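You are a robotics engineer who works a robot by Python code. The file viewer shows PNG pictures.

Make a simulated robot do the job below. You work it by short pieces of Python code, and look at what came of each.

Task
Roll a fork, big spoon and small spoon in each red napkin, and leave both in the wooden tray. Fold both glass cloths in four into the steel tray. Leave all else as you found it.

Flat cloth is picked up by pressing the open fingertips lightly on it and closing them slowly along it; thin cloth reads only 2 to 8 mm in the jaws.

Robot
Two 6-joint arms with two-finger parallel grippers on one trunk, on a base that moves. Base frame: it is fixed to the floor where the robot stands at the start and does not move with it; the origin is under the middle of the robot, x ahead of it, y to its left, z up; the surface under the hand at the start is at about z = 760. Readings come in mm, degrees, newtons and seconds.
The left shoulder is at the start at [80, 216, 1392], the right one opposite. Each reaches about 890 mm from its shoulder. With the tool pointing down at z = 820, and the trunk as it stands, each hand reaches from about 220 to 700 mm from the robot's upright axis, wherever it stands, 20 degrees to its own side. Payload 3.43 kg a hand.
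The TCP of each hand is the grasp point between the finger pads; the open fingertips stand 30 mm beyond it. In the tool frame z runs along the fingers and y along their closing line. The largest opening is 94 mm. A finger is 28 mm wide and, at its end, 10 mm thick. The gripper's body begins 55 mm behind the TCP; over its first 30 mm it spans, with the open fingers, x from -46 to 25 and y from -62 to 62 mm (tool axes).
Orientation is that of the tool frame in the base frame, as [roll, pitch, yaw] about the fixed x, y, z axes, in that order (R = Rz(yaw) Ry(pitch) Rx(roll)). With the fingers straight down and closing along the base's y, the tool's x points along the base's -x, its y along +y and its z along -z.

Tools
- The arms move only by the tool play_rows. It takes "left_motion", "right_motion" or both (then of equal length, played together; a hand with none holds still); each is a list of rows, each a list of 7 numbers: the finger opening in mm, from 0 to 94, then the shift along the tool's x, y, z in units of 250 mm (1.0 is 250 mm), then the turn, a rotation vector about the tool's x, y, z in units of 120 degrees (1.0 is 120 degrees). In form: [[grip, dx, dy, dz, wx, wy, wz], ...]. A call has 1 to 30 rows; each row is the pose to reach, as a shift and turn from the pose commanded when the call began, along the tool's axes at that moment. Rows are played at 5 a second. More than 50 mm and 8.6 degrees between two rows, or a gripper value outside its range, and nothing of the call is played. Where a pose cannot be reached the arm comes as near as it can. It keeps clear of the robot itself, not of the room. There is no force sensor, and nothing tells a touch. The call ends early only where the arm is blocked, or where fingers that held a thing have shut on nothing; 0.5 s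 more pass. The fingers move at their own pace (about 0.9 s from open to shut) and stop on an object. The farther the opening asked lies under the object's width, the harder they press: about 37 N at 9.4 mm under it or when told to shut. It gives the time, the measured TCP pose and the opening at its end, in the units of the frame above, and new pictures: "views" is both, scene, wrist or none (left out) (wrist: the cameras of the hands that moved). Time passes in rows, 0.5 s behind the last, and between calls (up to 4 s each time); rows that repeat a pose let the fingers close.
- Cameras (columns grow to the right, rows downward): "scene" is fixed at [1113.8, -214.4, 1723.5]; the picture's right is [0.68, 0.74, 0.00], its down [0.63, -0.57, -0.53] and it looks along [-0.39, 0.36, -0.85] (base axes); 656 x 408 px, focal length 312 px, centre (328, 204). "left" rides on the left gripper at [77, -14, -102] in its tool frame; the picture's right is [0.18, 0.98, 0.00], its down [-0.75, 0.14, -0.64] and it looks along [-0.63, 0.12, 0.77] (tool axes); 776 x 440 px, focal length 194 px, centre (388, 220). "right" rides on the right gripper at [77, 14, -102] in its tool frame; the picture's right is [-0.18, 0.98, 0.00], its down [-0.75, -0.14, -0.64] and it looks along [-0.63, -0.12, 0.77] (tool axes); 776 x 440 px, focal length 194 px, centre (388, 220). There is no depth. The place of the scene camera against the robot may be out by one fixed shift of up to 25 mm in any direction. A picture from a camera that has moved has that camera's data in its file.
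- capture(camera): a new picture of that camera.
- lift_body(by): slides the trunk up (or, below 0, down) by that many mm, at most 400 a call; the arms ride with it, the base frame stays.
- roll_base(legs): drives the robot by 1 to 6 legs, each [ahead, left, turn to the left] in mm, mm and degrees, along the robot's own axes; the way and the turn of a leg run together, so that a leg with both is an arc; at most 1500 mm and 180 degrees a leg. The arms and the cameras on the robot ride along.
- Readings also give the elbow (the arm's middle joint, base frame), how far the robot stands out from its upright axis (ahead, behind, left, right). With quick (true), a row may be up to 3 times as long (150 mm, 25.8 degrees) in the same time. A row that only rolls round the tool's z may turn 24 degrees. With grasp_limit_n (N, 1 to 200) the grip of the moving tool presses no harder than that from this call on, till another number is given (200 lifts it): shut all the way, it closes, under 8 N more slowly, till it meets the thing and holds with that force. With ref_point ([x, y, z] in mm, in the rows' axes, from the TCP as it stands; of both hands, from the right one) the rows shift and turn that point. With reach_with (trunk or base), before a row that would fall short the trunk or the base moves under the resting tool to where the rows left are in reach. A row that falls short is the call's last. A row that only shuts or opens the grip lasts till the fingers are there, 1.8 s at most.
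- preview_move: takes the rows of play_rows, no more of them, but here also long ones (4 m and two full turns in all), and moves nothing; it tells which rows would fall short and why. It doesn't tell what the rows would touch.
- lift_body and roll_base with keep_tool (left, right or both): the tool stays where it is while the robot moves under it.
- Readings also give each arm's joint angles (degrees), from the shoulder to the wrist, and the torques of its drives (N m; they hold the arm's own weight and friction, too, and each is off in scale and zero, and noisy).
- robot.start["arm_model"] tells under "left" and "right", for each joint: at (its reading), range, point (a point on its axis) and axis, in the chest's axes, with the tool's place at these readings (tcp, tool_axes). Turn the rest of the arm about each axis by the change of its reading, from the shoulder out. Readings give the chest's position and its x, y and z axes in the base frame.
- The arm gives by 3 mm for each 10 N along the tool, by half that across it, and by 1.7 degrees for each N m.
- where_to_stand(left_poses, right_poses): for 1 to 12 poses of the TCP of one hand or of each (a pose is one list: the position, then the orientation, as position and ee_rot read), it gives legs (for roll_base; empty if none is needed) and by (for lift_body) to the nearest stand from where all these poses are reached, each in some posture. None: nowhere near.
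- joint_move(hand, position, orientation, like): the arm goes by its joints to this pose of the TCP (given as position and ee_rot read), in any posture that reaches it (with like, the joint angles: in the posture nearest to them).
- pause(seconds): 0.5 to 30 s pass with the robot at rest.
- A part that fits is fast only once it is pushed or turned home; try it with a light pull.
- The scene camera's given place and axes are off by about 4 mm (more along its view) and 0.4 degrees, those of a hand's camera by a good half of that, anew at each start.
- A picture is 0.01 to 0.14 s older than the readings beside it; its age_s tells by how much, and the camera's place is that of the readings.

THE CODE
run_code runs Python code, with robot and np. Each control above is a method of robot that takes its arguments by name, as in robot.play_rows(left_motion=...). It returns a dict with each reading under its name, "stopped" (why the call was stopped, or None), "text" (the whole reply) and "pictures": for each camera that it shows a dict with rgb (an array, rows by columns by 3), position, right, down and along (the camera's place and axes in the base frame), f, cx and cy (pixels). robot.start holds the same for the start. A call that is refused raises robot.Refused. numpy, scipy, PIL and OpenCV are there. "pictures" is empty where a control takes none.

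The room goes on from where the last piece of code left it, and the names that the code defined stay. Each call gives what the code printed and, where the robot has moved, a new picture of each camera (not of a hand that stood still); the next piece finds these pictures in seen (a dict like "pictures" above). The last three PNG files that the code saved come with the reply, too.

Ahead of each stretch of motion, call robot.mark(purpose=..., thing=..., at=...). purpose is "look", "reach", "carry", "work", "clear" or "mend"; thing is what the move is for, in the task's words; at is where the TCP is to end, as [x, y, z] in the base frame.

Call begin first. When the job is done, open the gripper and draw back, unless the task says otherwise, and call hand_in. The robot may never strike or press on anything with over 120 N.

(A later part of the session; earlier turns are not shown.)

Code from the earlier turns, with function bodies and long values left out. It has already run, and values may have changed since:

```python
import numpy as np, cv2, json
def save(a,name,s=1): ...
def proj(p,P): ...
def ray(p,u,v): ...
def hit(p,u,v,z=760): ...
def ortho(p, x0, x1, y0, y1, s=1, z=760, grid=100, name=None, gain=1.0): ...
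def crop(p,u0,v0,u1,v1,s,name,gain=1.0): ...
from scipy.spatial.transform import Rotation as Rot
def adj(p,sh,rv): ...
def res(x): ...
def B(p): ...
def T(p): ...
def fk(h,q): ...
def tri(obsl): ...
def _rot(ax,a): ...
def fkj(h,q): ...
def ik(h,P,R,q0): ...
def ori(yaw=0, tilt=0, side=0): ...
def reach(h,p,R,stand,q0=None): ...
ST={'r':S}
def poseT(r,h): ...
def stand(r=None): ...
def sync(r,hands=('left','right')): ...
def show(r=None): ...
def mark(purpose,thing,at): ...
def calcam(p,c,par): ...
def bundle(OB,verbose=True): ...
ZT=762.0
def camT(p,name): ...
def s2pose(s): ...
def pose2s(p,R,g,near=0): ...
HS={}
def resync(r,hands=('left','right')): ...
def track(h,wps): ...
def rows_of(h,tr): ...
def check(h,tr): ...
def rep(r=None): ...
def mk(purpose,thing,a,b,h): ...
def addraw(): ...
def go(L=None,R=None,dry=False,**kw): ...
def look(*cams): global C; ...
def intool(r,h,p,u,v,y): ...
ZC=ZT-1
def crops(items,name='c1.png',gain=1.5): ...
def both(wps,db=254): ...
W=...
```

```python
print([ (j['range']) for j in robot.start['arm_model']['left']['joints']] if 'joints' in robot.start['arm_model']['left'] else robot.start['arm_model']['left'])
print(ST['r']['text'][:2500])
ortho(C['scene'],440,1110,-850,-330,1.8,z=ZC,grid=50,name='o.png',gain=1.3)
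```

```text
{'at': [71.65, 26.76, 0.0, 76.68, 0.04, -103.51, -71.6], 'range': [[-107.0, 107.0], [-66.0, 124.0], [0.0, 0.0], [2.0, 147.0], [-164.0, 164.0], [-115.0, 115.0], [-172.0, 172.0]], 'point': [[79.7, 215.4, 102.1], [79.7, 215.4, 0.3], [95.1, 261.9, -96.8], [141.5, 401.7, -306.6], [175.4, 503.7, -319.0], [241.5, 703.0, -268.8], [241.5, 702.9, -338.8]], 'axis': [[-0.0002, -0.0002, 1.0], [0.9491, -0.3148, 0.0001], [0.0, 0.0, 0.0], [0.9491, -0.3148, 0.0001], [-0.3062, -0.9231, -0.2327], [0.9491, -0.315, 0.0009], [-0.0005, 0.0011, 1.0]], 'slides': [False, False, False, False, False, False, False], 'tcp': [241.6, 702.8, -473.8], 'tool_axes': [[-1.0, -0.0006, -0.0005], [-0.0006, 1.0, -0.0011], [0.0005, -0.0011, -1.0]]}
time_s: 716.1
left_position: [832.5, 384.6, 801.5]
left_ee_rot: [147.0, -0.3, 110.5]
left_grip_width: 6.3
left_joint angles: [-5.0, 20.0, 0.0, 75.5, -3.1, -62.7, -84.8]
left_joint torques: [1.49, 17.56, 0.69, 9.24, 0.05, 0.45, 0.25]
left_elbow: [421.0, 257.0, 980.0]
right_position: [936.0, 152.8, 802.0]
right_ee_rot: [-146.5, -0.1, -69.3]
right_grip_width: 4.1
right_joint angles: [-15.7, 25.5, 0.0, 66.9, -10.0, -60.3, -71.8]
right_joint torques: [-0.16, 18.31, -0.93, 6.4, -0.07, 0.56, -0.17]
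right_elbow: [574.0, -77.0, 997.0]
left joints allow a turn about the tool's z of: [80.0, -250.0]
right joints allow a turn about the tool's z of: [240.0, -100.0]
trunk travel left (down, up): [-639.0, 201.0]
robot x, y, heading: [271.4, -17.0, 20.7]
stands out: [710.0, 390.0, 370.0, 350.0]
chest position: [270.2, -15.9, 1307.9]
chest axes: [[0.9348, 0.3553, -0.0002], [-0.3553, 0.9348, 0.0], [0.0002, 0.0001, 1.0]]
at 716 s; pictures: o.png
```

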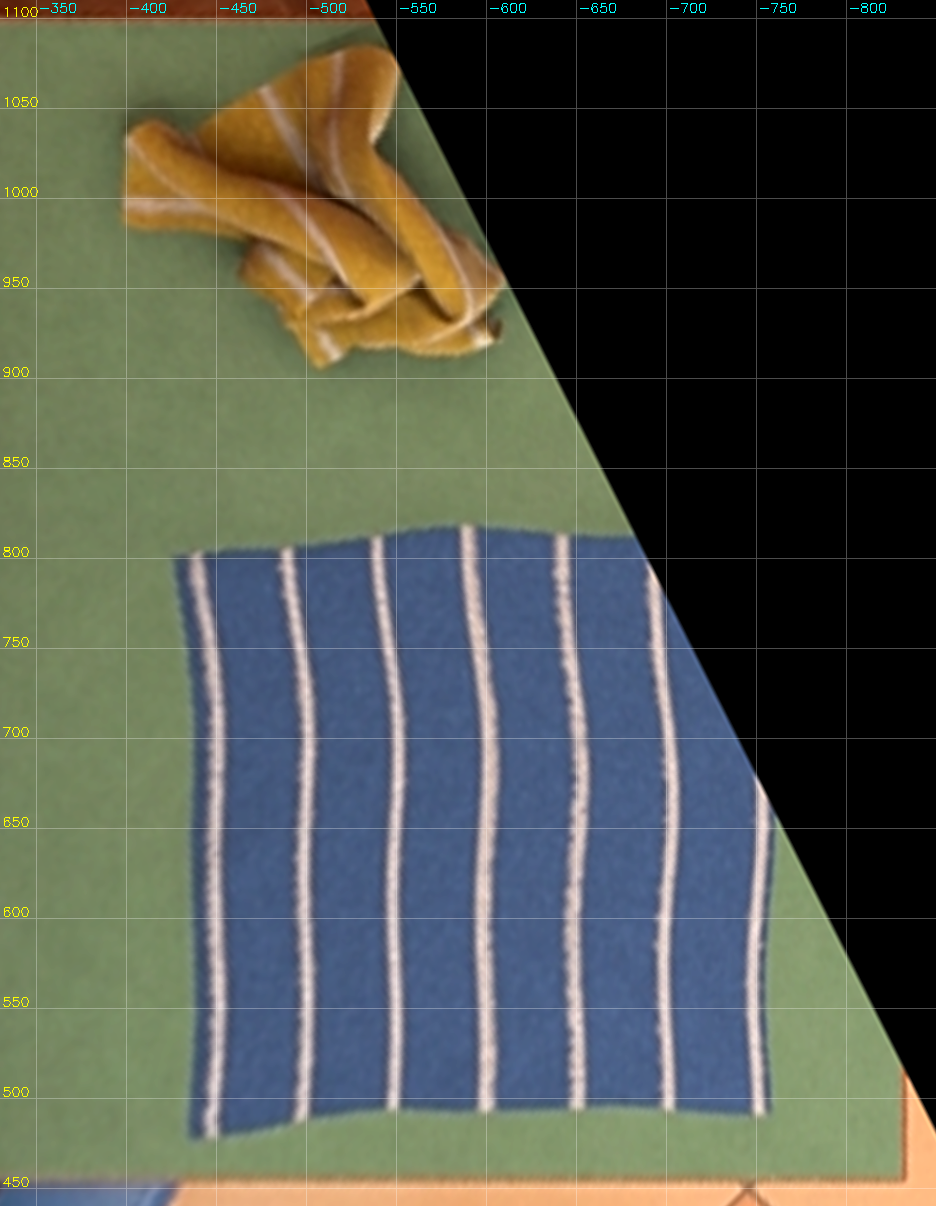

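```python
def pair(ca,cb,h,psi,lean,d,spread=0,g=None):
    out={}
    Rz=Rot.from_euler('z',psi,degrees=True).as_matrix()
    for hd,sg in(('left',1),('right',-1)):
        Rm=Rz@ori(-90*sg,lean,-sg*spread)
        t=np.array([ca,cb,ZT+h])+Rz@np.array([0,sg*d/2,0])
        s=pose2s(t-30*Rm[:,2],Rm,0,-90*sg+psi)
        dd=dict(a=s[0],b=s[1],h=s[2],yaw=s[3],tilt=s[4],side=s[5])
        if g is not None: dd['g']=g
        out[hd]=dd
    return out
def pw(wps):
    L=[];R=[]
    for n,args in wps:
        p=pair(*args) if not isinstance(args,dict) else None
        L.append((n,p['left'] if p else dict(args))); R.append((n,p['right'] if p else dict(args)))
    return dict(L=L,R=R)
def test(args,st):
    p=pair(*args); o=[]
    for hd in p:
        d=p[hd]; q,e,m,ps=reach(hd,*s2pose([d['a'],d['b'],d['h'],d['yaw'],d['tilt'],d['side'],0]),st)
        o.append((hd[0],round(float(e),1),round(float(m)),q.round(0).astype(int).tolist(),ps[2].round(0).astype(int).tolist()))
    print(args); print('   ',o[0]); print('   ',o[1])
for st in [(170,-440,0,1308)]:
    print(st)
    test((644,-594,-3,2.5,0,282),st)
    test((690,-560,185,-20,15,282),st)
    test((735,-570,170,-45,25,282),st)
    test((612,-447,10,-45,25,282),st)
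    test((665,-500,-3,45,0,120,8),st)
    test((665,-500,185,0,20,120,8),st)
for st in [(265,270,0,1308)]:
    test((1050,345,175,0,35,120,8),st)
    test((905,345,15,0,25,120,8),st)
```

```text
(170, -440, 0, 1308)
(644, -594, -3, 2.5, 0, 282)
    ('l', 0.0, 14, [-31, 15, 0, 86, 0, -101, -57], [363, -291, 969])
    ('r', 0.0, 11, [11, 9, 0, 95, 0, -104, -104], [339, -673, 955])
(690, -560, 185, -20, 15, 282)
    ('l', 0.0, 1, [-23, 27, 0, 102, -1, -114, -88], [432, -302, 1003])
    ('r', 0.0, -10, [3, 10, 0, 129, -5, -125, -76], [349, -661, 958])
(735, -570, 170, -45, 25, 282)
    ('l', 0.1, 21, [-19, 36, 0, 80, 11, -94, -113], [480, -303, 1037])
    ('r', 0.0, -2, [-10, 5, 0, 129, -23, -117, -49], [316, -644, 950])
(612, -447, 10, -45, 25, 282)
    ('l', 0.0, 33, [-8, 6, 0, 96, 15, -82, -127], [326, -235, 952])
    ('r', 0.1, 14, [-43, -14, 0, 118, -26, -101, -7], [210, -693, 948])
(665, -500, -3, 45, 0, 120, 8)
    ('l', 0.0, 20, [-31, 9, 0, 95, 2, -95, -14], [327, -271, 955])
    ('r', 0.0, 13, [-11, 22, 0, 76, 7, -102, -123], [416, -625, 986])
(665, -500, 185, 0, 20, 120, 8)
    ('l', 0.0, 2, [-29, 15, 0, 120, -3, -113, -61], [364, -288, 968])
    ('r', 0.0, -1, [-11, 10, 0, 127, 4, -116, -75], [346, -637, 957])
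(1050, 345, 175, 0, 35, 120, 8)
    ('l', 0.0, 41, [-5, 40, 0, 70, 4, -74, -82], [605, 461, 1055])
    ('r', 0.1, 46, [-20, 47, 0, 58, -5, -69, -67], [617, 151, 1086])
(905, 345, 15, 0, 25, 120, 8)
    ('l', 0.0, 42, [-6, 18, 0, 82, 5, -73, -82], [488, 470, 974])
    ('r', 0.1, 45, [-24, 24, 0, 71, -3, -70, -64], [513, 127, 993])
at 716 s; pictures: none, as the robot has not moved
```

```python
def test(args,st):
    p=pair(*args); o=[]
    for hd in p:
        d=p[hd]; q,e,m,ps=reach(hd,*s2pose([d['a'],d['b'],d['h'],d['yaw'],d['tilt'],d['side'],0]),st)
        o.append((hd[0],round(float(e),1),round(float(m)),q.round(0).astype(int).tolist()))
    print(args,o)
for st in [(190,-440,0,1392),(190,-440,0,1440)]:
    print(st)
    test((644,-594,-3,2.5,0,282),st)
    test((690,-560,185,-20,25,282),st)
    test((735,-570,170,-45,32,282),st)
    test((612,-447,10,-45,25,282),st)
    test((665,-500,-3,45,0,120,8),st)
    test((665,-500,185,0,30,120,8),st)
for st in [(265,270,0,1392),(265,270,0,1440)]:
    test((1050,345,175,0,35,120,8),st)
    test((905,345,15,0,25,120,8),st)
```

```text
(190, -440, 0, 1392)
(644, -594, -3, 2.5, 0, 282) [('l', 0.0, 28, [-32, 13, 0, 74, 0, -87, -56]), ('r', 0.0, 26, [12, 5, 0, 84, 0, -89, -104])]
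(690, -560, 185, -20, 25, 282) [('l', 0.0, 22, [-24, 12, 0, 105, -2, -93, -86]), ('r', 0.1, 18, [1, -8, 0, 129, -8, -97, -73])]
(735, -570, 170, -45, 32, 282) [('l', 0.0, 38, [-18, 25, 0, 81, 14, -77, -116]), ('r', 0.1, 18, [-15, -8, 0, 124, -28, -97, -38])]
(612, -447, 10, -45, 25, 282) [('l', 0.0, 42, [-8, 4, 0, 84, 16, -68, -130]), ('r', 0.1, 26, [-46, -16, 0, 104, -25, -89, 2])]
(665, -500, -3, 45, 0, 120, 8) [('l', 0.0, 34, [-32, 6, 0, 83, 2, -81, -13]), ('r', 0.2, 27, [-11, 20, 0, 64, 7, -88, -124])]
(665, -500, 185, 0, 30, 120, 8) [('l', 0.0, 26, [-34, 0, 0, 118, -10, -89, -56]), ('r', 0.1, 21, [-14, -7, 0, 126, 0, -88, -74])]
(190, -440, 0, 1440)
(644, -594, -3, 2.5, 0, 282) [('l', 0.0, 38, [-32, 15, 0, 62, 0, -77, -56]), ('r', 0.1, 35, [12, 7, 0, 73, 0, -80, -104])]
(690, -560, 185, -20, 25, 282) [('l', 0.2, 31, [-24, 10, 0, 99, -2, -84, -86]), ('r', 0.0, 25, [1, -11, 0, 122, -8, -88, -72])]
(735, -570, 170, -45, 32, 282) [('l', 0.0, 46, [-18, 24, 0, 73, 15, -69, -118]), ('r', 0.0, 26, [-15, -10, 0, 117, -27, -89, -34])]
(612, -447, 10, -45, 25, 282) [('l', 0.0, 39, [-8, 5, 0, 73, 17, -60, -133]), ('r', 0.0, 34, [-46, -15, 0, 94, -25, -81, 6])]
(665, -500, -3, 45, 0, 120, 8) [('l', 0.1, 43, [-33, 8, 0, 72, 2, -72, -13]), ('r', 0.0, 38, [-11, 23, 0, 49, 7, -77, -126])]
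(665, -500, 185, 0, 30, 120, 8) [('l', 0.2, 35, [-34, -2, 0, 112, -10, -80, -55]), ('r', 0.0, 28, [-14, -10, 0, 119, 0, -79, -74])]
(1050, 345, 175, 0, 35, 120, 8) [('l', 0.0, 54, [-5, 38, 0, 58, 4, -61, -83]), ('r', 0.0, 40, [-20, 47, 0, 42, -6, -54, -66])]
(905, 345, 15, 0, 25, 120, 8) [('l', 0.1, 57, [-6, 19, 0, 64, 5, -58, -84]), ('r', 0.0, 49, [-24, 27, 0, 51, -4, -53, -63])]
(1050, 345, 175, 0, 35, 120, 8) [('l', 0.0, 45, [-5, 39, 0, 47, 4, -51, -84]), ('r', 0.2, 20, [-20, 52, 0, 22, -8, -39, -63])]
(905, 345, 15, 0, 25, 120, 8) [('l', 0.0, 48, [-6, 22, 0, 50, 6, -47, -85]), ('r', 0.1, 28, [-24, 34, 0, 30, -5, -38, -61])]
at 716 s; pictures: none, as the robot has not moved
```

```python
mk('clear','red napkin roll in the wooden tray',920,-62,130)
r=go(L=[(3,dict(h=21,a=934,g=26)),(2,dict(b=84,h=25,a=933)),(3,dict(b=92,h=58,a=918,tilt=28,g=32))],
     R=[(3,dict(h=20,a=948,g=26)),(2,dict(b=-206,h=24,a=947)),(3,dict(b=-210,h=58,a=930,tilt=28,g=32))])
r=robot.lift_body(by=85); resync(r); print(stand(),HS)
look('scene','left','right')
a=ortho(C['scene'],820,1060,-280,150,2.5,z=ZC+15,grid=20,gain=1.6,name='o.png')
crops([(C['left'],280,60,500,260,3),(C['right'],280,60,500,260,3)],name='c2.png',gain=2.0)
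```

```text
t=718.7 zc=1308 | L [917.5, 93.0, 57.0, -90.3, 28.0, 0.1, 32.6] err [-0.5, 1.0, -1.0] | R [929.6, -209.7, 58.5, 90.1, 28.2, 0.4, 32.2] err [-0.4, 0.3, 0.5]
(np.float64(247.32335075490124), np.float64(-110.19478286819245), np.float64(0.1408613270234977), np.float64(1392.5)) {'left': array([917.07,  93.4 , 141.81, -90.31,  28.  ,   0.06,  32.  ]), 'right': array([ 929.68, -209.32,  143.26,   90.15,   28.2 ,    0.27,   32.  ])}
at 720 s; pictures: scene, right, left, o.png, c2.png
```

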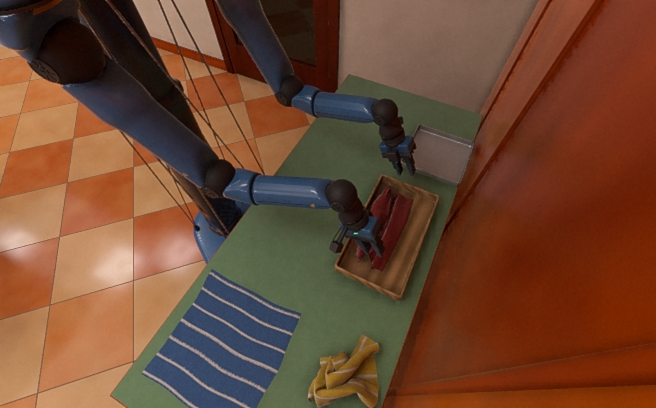

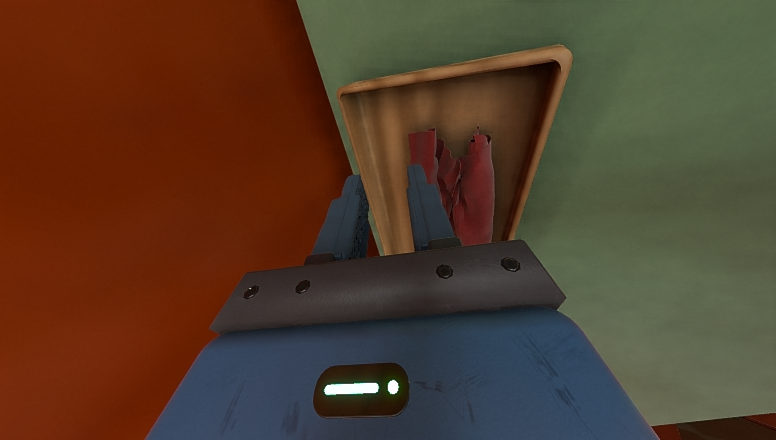

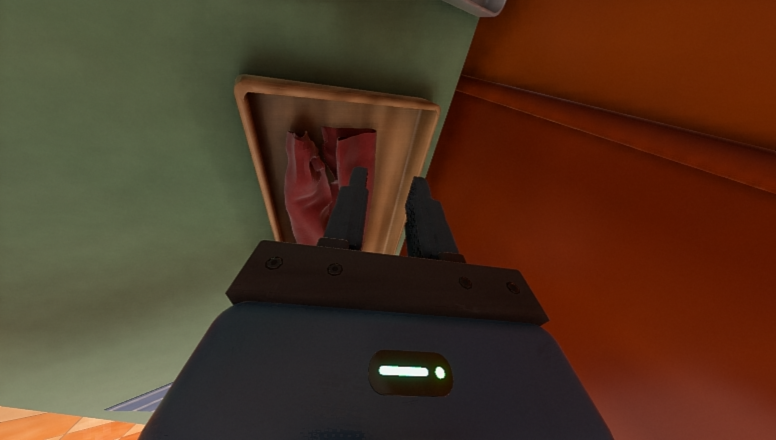

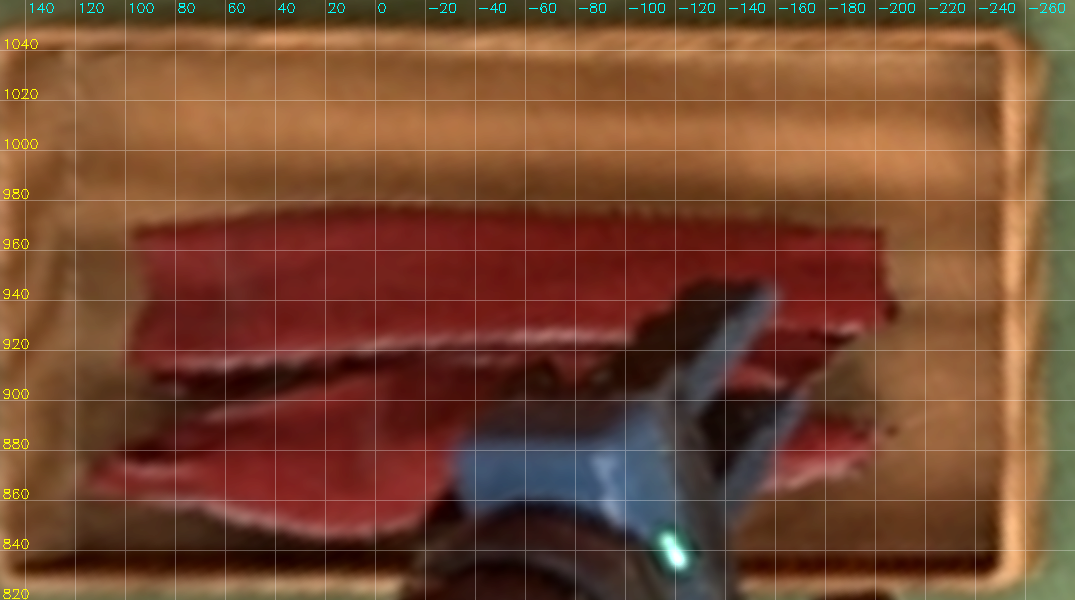

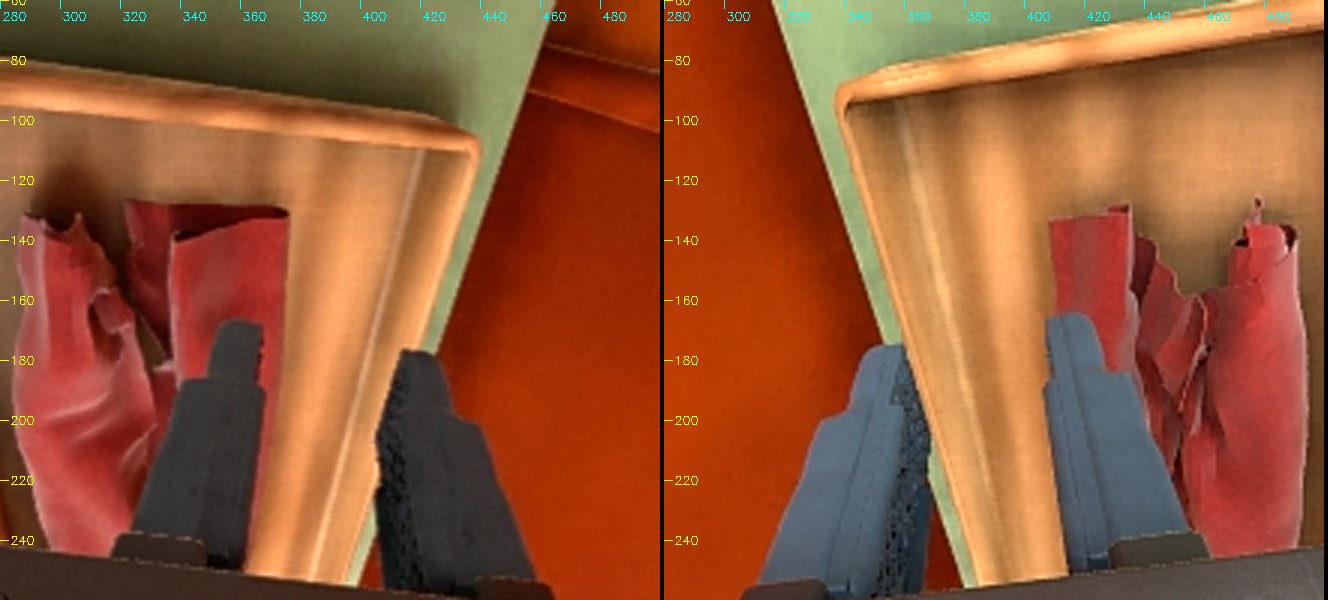

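```python
mk('reach','blue glass cloth, both ends of its middle line',644,-594,0)
r=robot.roll_base(legs=[[-57,-330,0]]); print(r['stopped']); resync(r); print(stand(),HS)
look('scene','left','right'); C_drive=C
r=go(**pw([(4,(740,-520,120,2.5,16,290,0,34)),(4,(652,-592,62,2.5,0,282,0,34))]))
look('scene','left','right')
ims=[ortho(C[c],440,860,-800,-390,1.3,z=ZC+1,grid=50,gain=1.3) for c in('scene','left','right')]
save(np.hstack(ims),'o.png')
```

```text
None
(np.float64(191.052411417979), np.float64(-444.34133961558797), np.float64(0.042958938516931854), np.float64(1392.5)) {'left': array([ 861.64, -241.95,  142.81,  -90.42,   28.  ,    0.  ,   32.  ]), 'right': array([ 873.42, -543.98,  144.06,   90.03,   28.2 ,    0.32,   32.  ])}
t=725.5 zc=1392 | L [645.9, -450.3, 61.9, -87.2, 0.0, -0.1, 32.6] err [0.1, 0.8, -0.1] | R [657.9, -732.0, 61.6, 92.4, 0.2, 0.0, 35.1] err [-0.3, 0.9, -0.4]
at 725 s; pictures: scene, right, left, o.png
```

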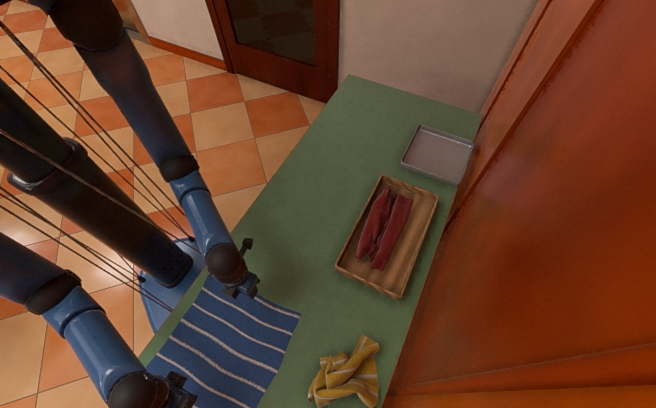

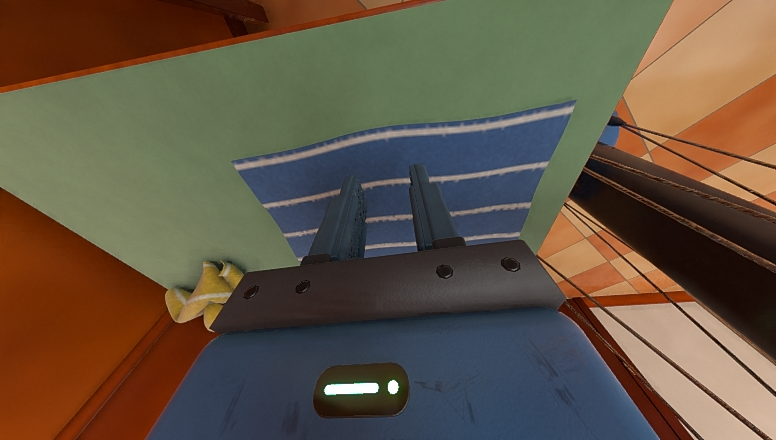

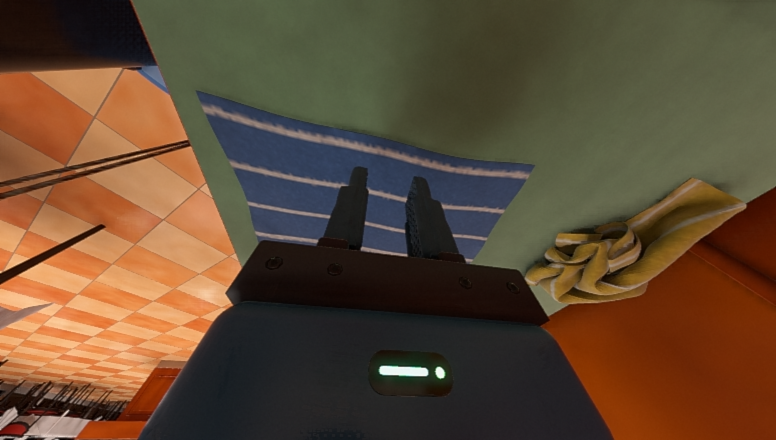

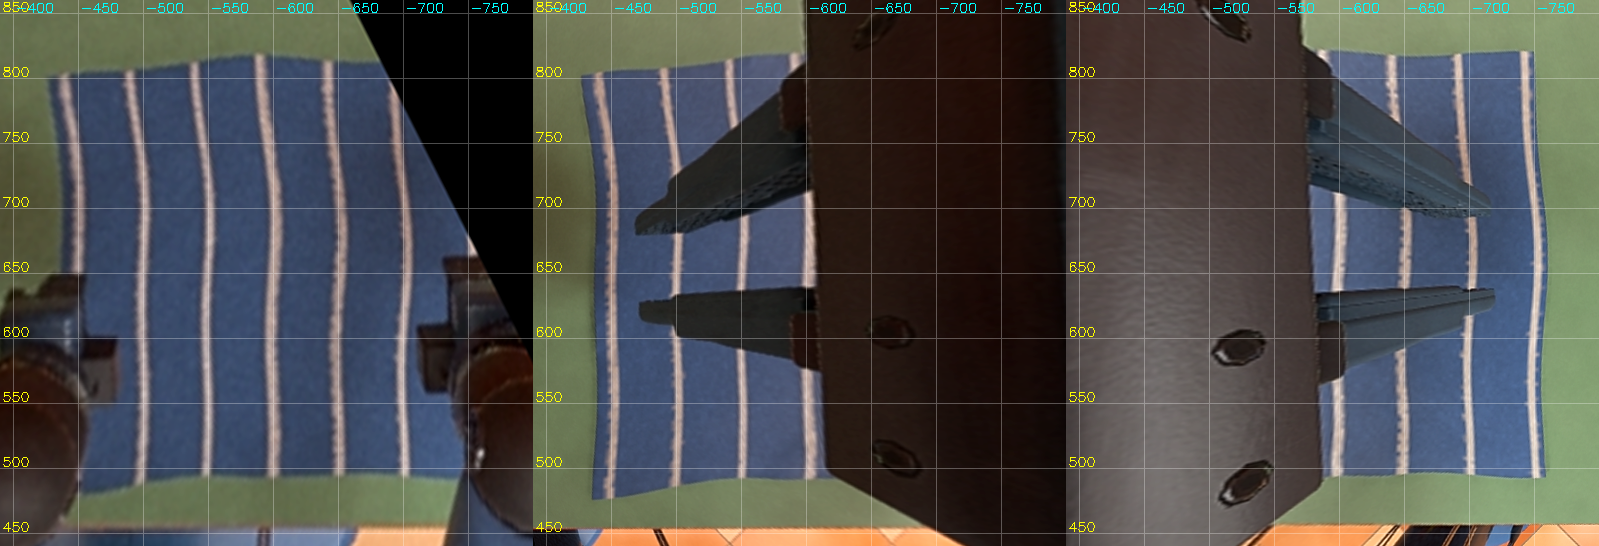

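```python
r=ST['r']; print(stand(r))
for c,pts in(('left',[(196,91),(536,165)]),('right',[(577,99),(231,161)])):
    P=[hit(C[c],u,v,ZC+1) for u,v in pts]; print(c,np.round(P,1),np.round((P[0]+P[1])/2,1))
r=go(L=[(3,dict(a=640.5,b=-458,h=10,yaw=-88)),(2,dict(h=-3.2)),(1,dict(h=-3.2)),(3,dict(g=0))],
     R=[(3,dict(a=655,b=-739,h=10,yaw=92)),(2,dict(h=-3.2)),(1,dict(h=-3.2)),(3,dict(g=0))])
look('scene','left','right')
crops([(C['left'],300,100,480,260,4),(C['right'],300,100,480,260,4)],name='c2.png',gain=1.6)
```

```text
(np.float64(191.2535691194601), np.float64(-443.24155073624115), np.float64(0.06106221248802879), np.float64(1392.5))
left [[ 476.  -435.5  762. ]
 [ 802.6 -426.2  762. ]] [ 639.3 -430.8  762. ]
right [[ 493.3 -759.4  762. ]
 [ 820.4 -749.7  762. ]] [ 656.9 -754.5  762. ]
t=733.1 zc=1392 | L [640.4, -458.0, -0.6, -88.0, 0.2, 0.1, 1.9] err [-0.1, 0.0, 2.6] | R [654.7, -738.0, -0.4, 92.0, 0.3, 0.1, 2.6] err [-0.3, 1.0, 2.8]
at 733 s; pictures: scene, right, left, c2.png
```

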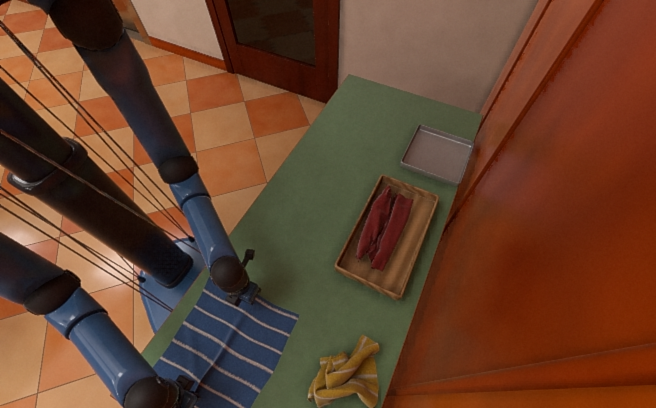

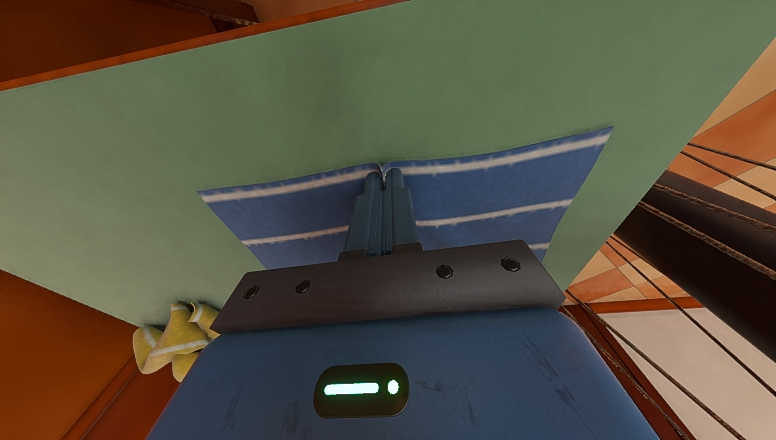

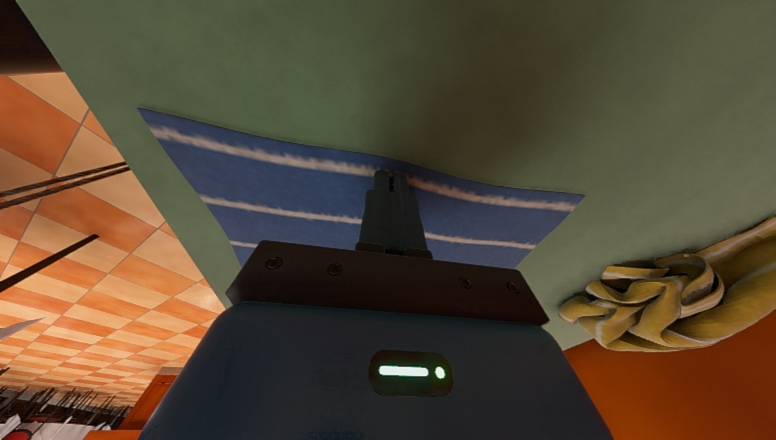

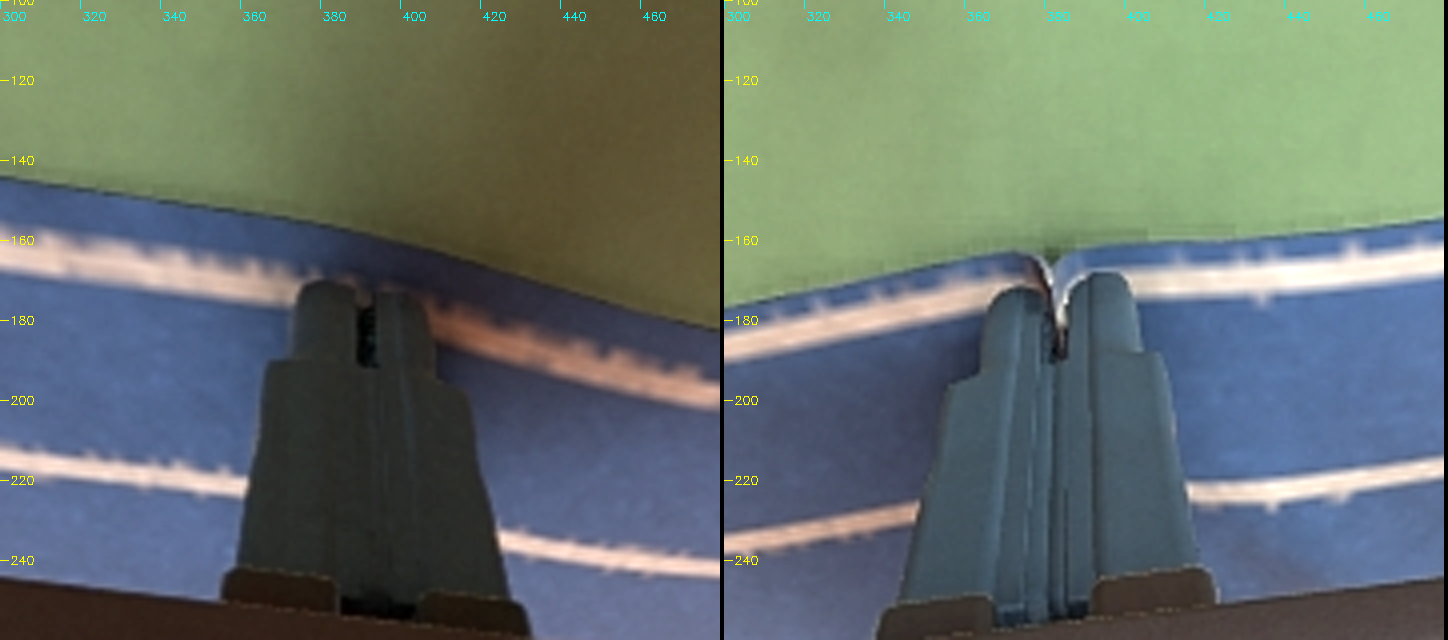

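```python
for c,pts in(('left',[(136,107),(586,195)]),('right',[(613,126),(196,191)])):
    P=[hit(C[c],u,v,ZC+1) for u,v in pts]; print(c,np.round(P,1),np.round((P[0]+P[1])/2,1),np.linalg.norm(P[0]-P[1]))
ims=[ortho(C[c],440,860,-800,-390,1.3,z=ZC+1,grid=50,gain=1.5) for c in('scene','left','right')]
save(np.hstack(ims),'o.png')
crops([(C['scene'],150,260,310,408,6)],name='c1.png',gain=1.6)
crops([(C['left'],360,150,430,230,10)],name='c2.png',gain=2.6)
```

```text
left [[ 481.5 -439.1  762. ]
 [ 800.7 -433.   762. ]] [ 641.1 -436.   762. ] 319.2367187389805
right [[ 511.1 -761.7  762. ]
 [ 804.5 -757.4  762. ]] [ 657.8 -759.6  762. ] 293.45554936307445
at 733 s; pictures: o.png, c1.png, c2.png
```

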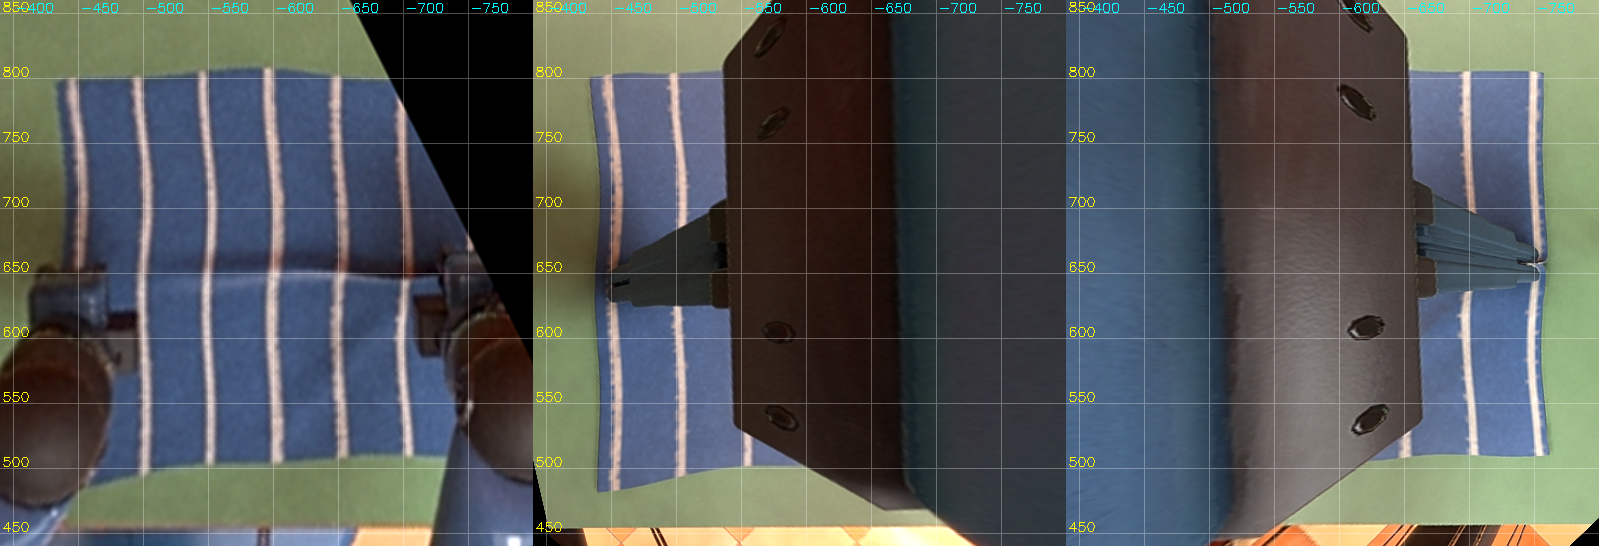

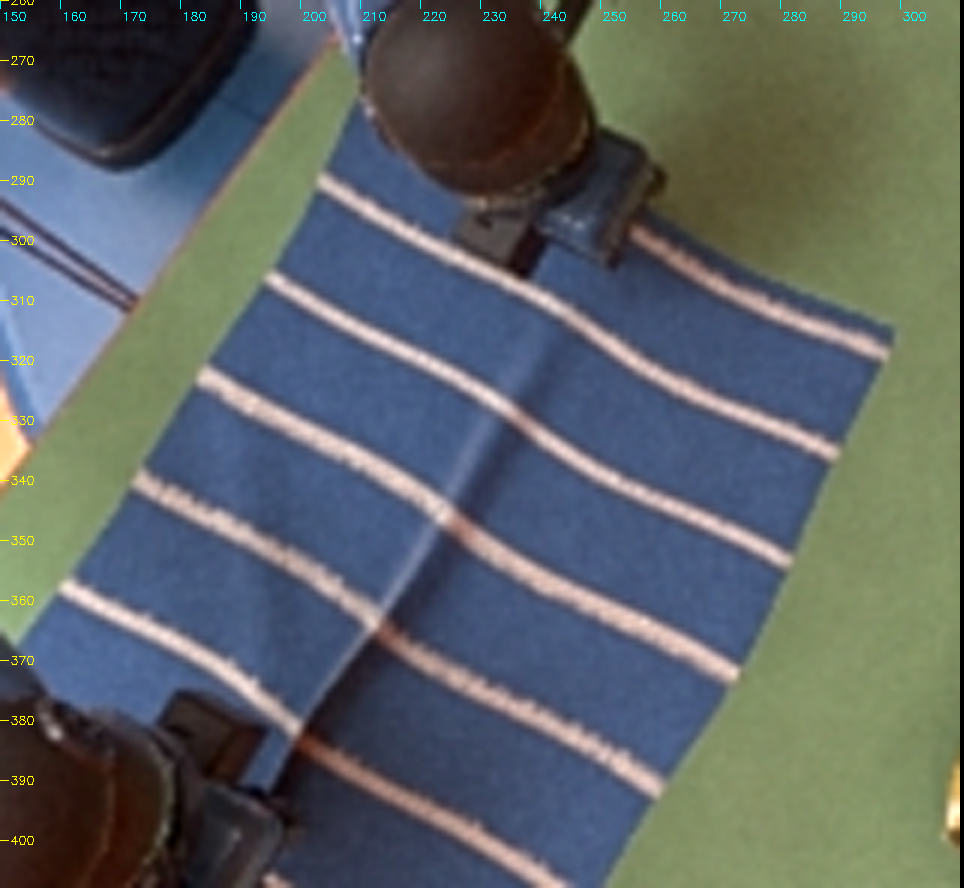

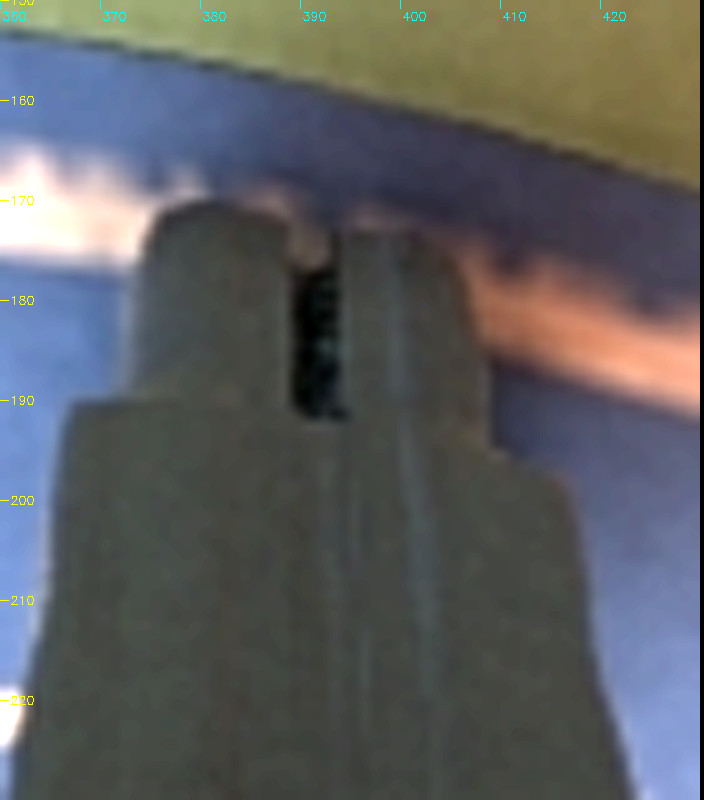

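```python
mk('mend','blue glass cloth, left end of its middle line: pinch again',641,-460,0)
r=go(L=[(1,dict(h=4)),(3,dict(h=10,g=38,a=641,b=-461))],R=[(4,dict(h=8))])
look('left')
crops([(C['left'],300,100,480,260,4)],name='c1.png',gain=2)
r=go(L=[(2,dict(h=-2.8)),(1,dict(h=-2.8)),(3,dict(g=0))])
look('scene','left','right')
crops([(C['left'],300,100,480,260,4),(C['right'],300,100,480,260,4)],name='c2.png',gain=1.8)
```

```text
t=734.3 zc=1392 | L [641.8, -460.2, 10.1, -88.0, 0.1, 0.1, 37.7] err [0.8, 0.8, 0.1] | R [655.5, -737.9, 8.2, 91.9, 0.2, 0.2, 2.6] err [0.5, 1.1, 0.2]
t=736.9 zc=1392 | L [642.5, -461.0, -0.4, -87.9, 0.2, -0.2, 2.2] err [1.5, -0.0, 2.4] | R [655.0, -738.0, 8.2, 91.9, 0.2, 0.2, 2.6] err [0.0, 1.0, 0.2]
at 737 s; pictures: scene, right, c1.png, c2.png
```

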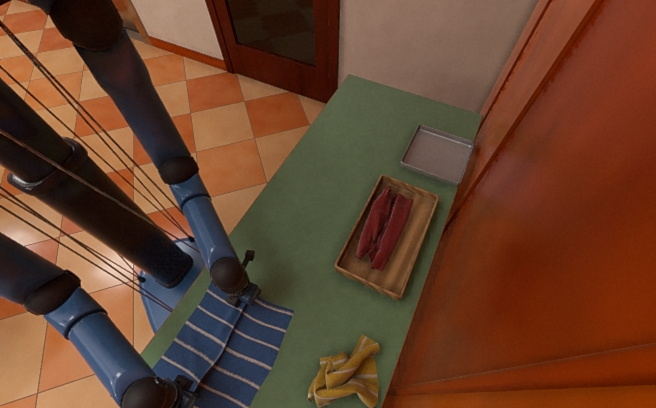

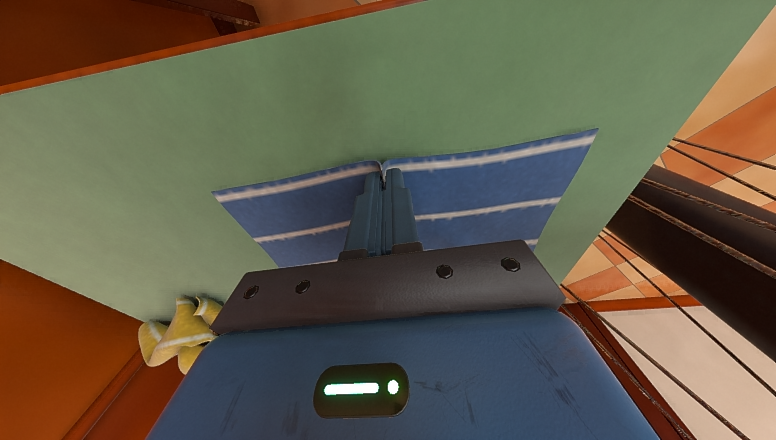

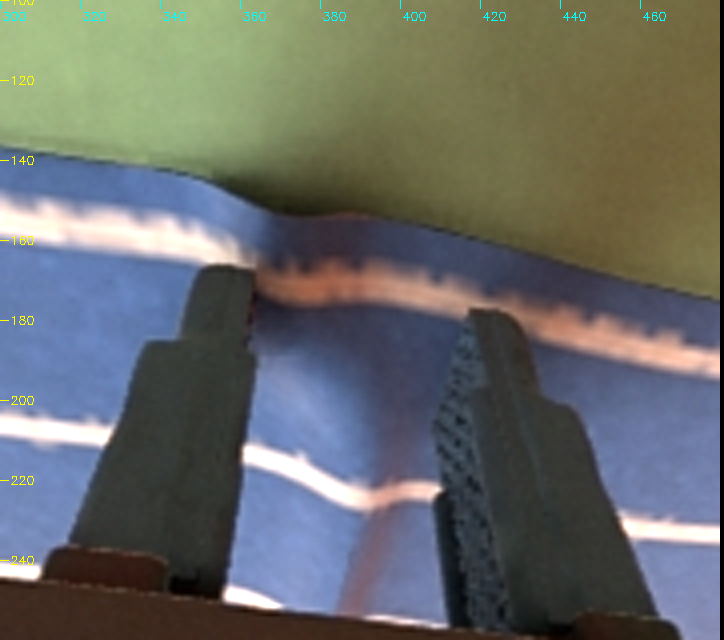

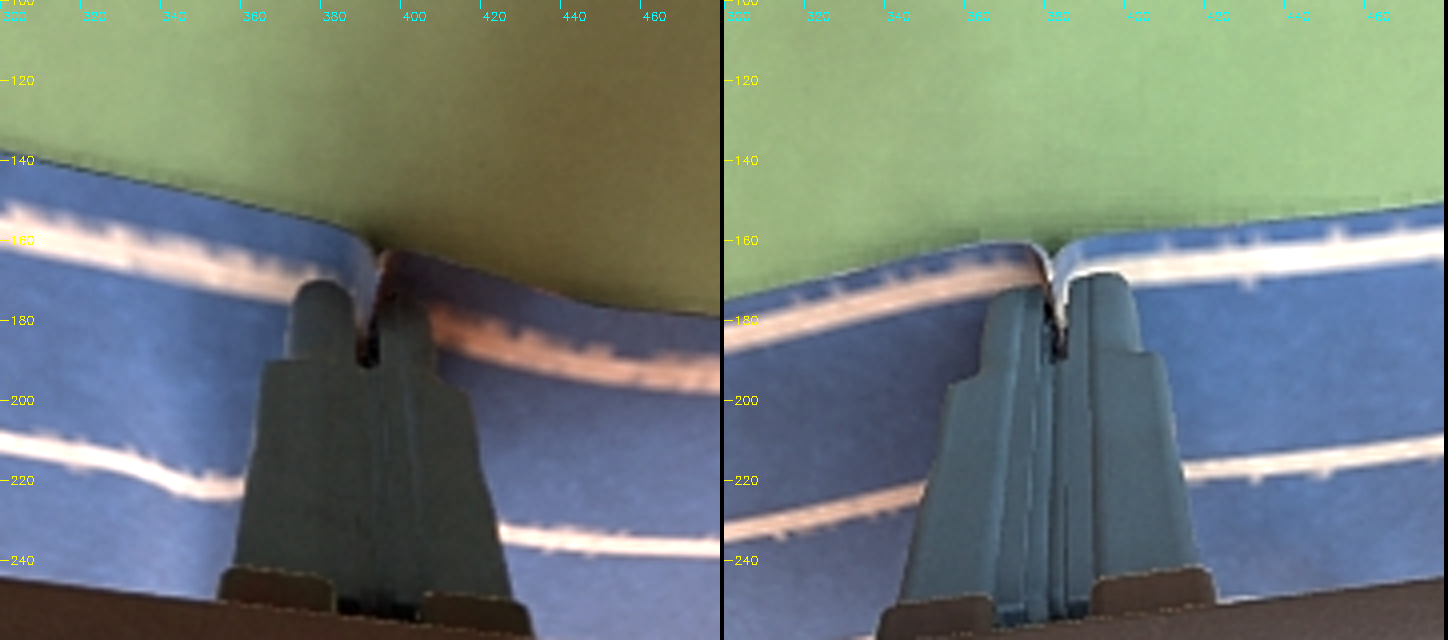

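```python
ims=[ortho(C[c],460,830,-790,-410,1.4,z=ZC+1,grid=50,gain=1.5) for c in('scene','left','right')]
save(np.hstack(ims),'o.png')
save(C['left']['rgb'],'l.png')
```

```text
at 737 s; pictures: o.png, l.png
```

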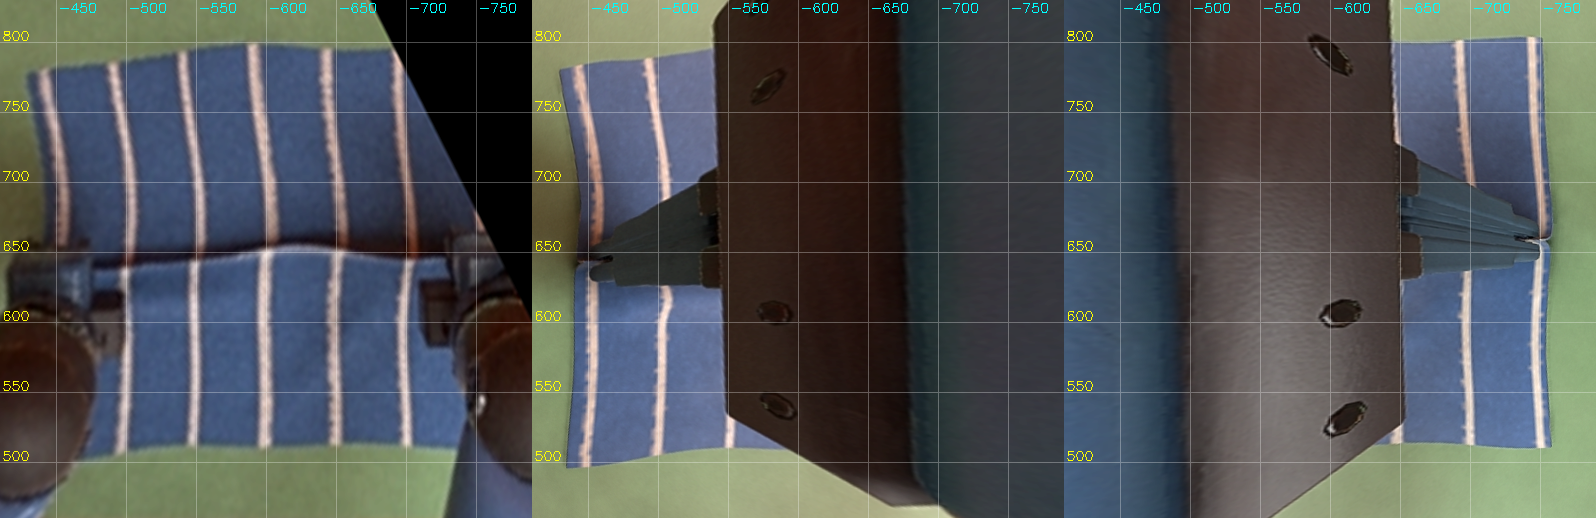

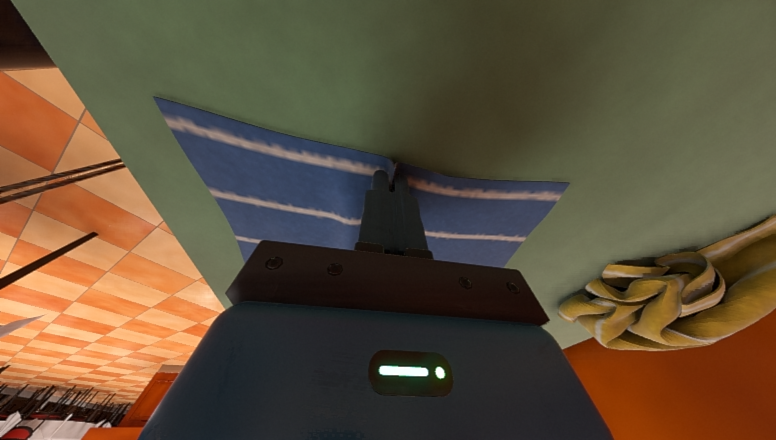

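```python
mk('work','blue glass cloth: first fold',600,-440,10)
def along(c,s,psi): return (c[0]+s*np.cos(np.radians(psi)), c[1]+s*np.sin(np.radians(psi)))
c1=(600,-440)
W=pw([(3,(650,-599,70,2,2,279)),(3,(668,-596,150,-8,12,279)),(5,(*along(c1,195,-45),172,-45,24,279))])
r=go(**W)
look('scene','left','right')
crops([(C['scene'],170,250,350,408,5)],name='c1.png',gain=1.6)
```

```text
t=739.8 zc=1392 | L [837.0, -478.4, 171.8, -137.5, 17.0, -17.6, 2.2] err [0.5, 0.9, -0.2] | R [639.7, -675.6, 172.6, 42.4, 16.7, -17.3, 2.6] err [0.5, 1.0, 0.6]
at 740 s; pictures: scene, right, left, c1.png
```

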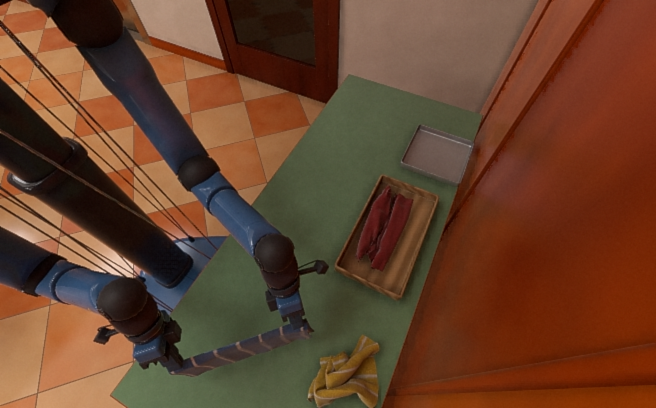

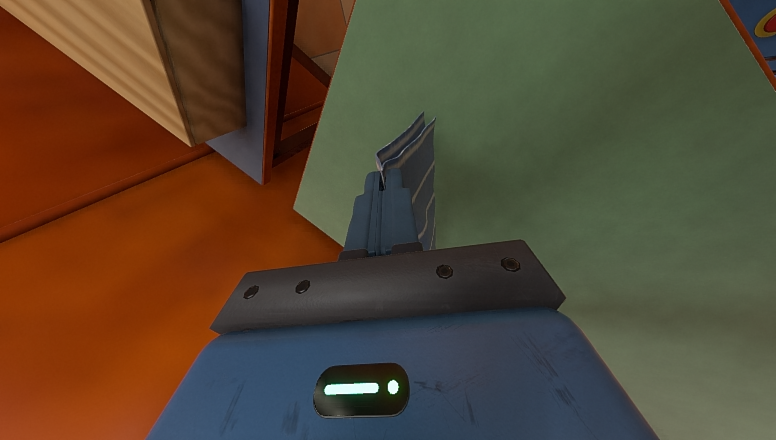

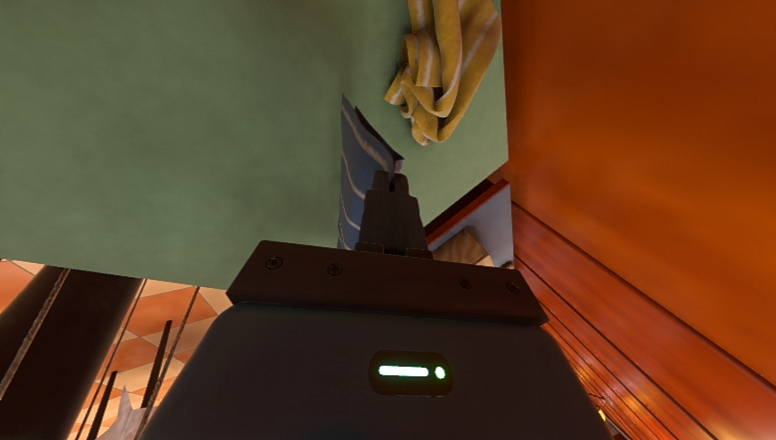

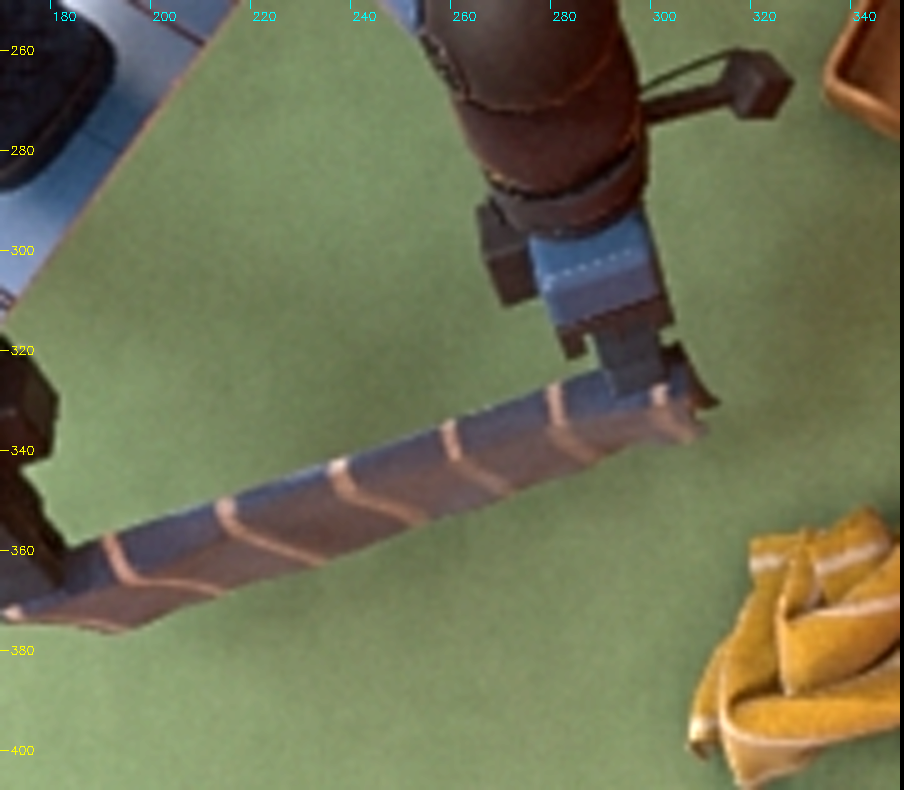

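```python
W=pw([(2,(*along(c1,152,-45),140,-45,26,279)),(2,(*along(c1,102,-45),100,-45,28,279)),(3,(*along(c1,45,-45),44,-45,30,279)),(3,(*along(c1,0,-45),11,-45,30,279))])
r=go(**W)
look('scene','left','right')
ims=[ortho(C[c],440,900,-720,-260,1.15,z=ZC+3,grid=50,gain=1.5) for c in('scene','left','right')]
save(np.hstack(ims),'o.png')
```

```text
t=743.5 zc=1392 | L [698.3, -340.5, 10.9, -139.2, 20.8, -22.1, 2.2] err [-0.4, 0.9, -0.1] | R [501.5, -537.7, 11.4, 40.8, 20.9, -22.3, 2.6] err [0.1, 1.0, 0.4]
at 744 s; pictures: scene, right, left, o.png
```

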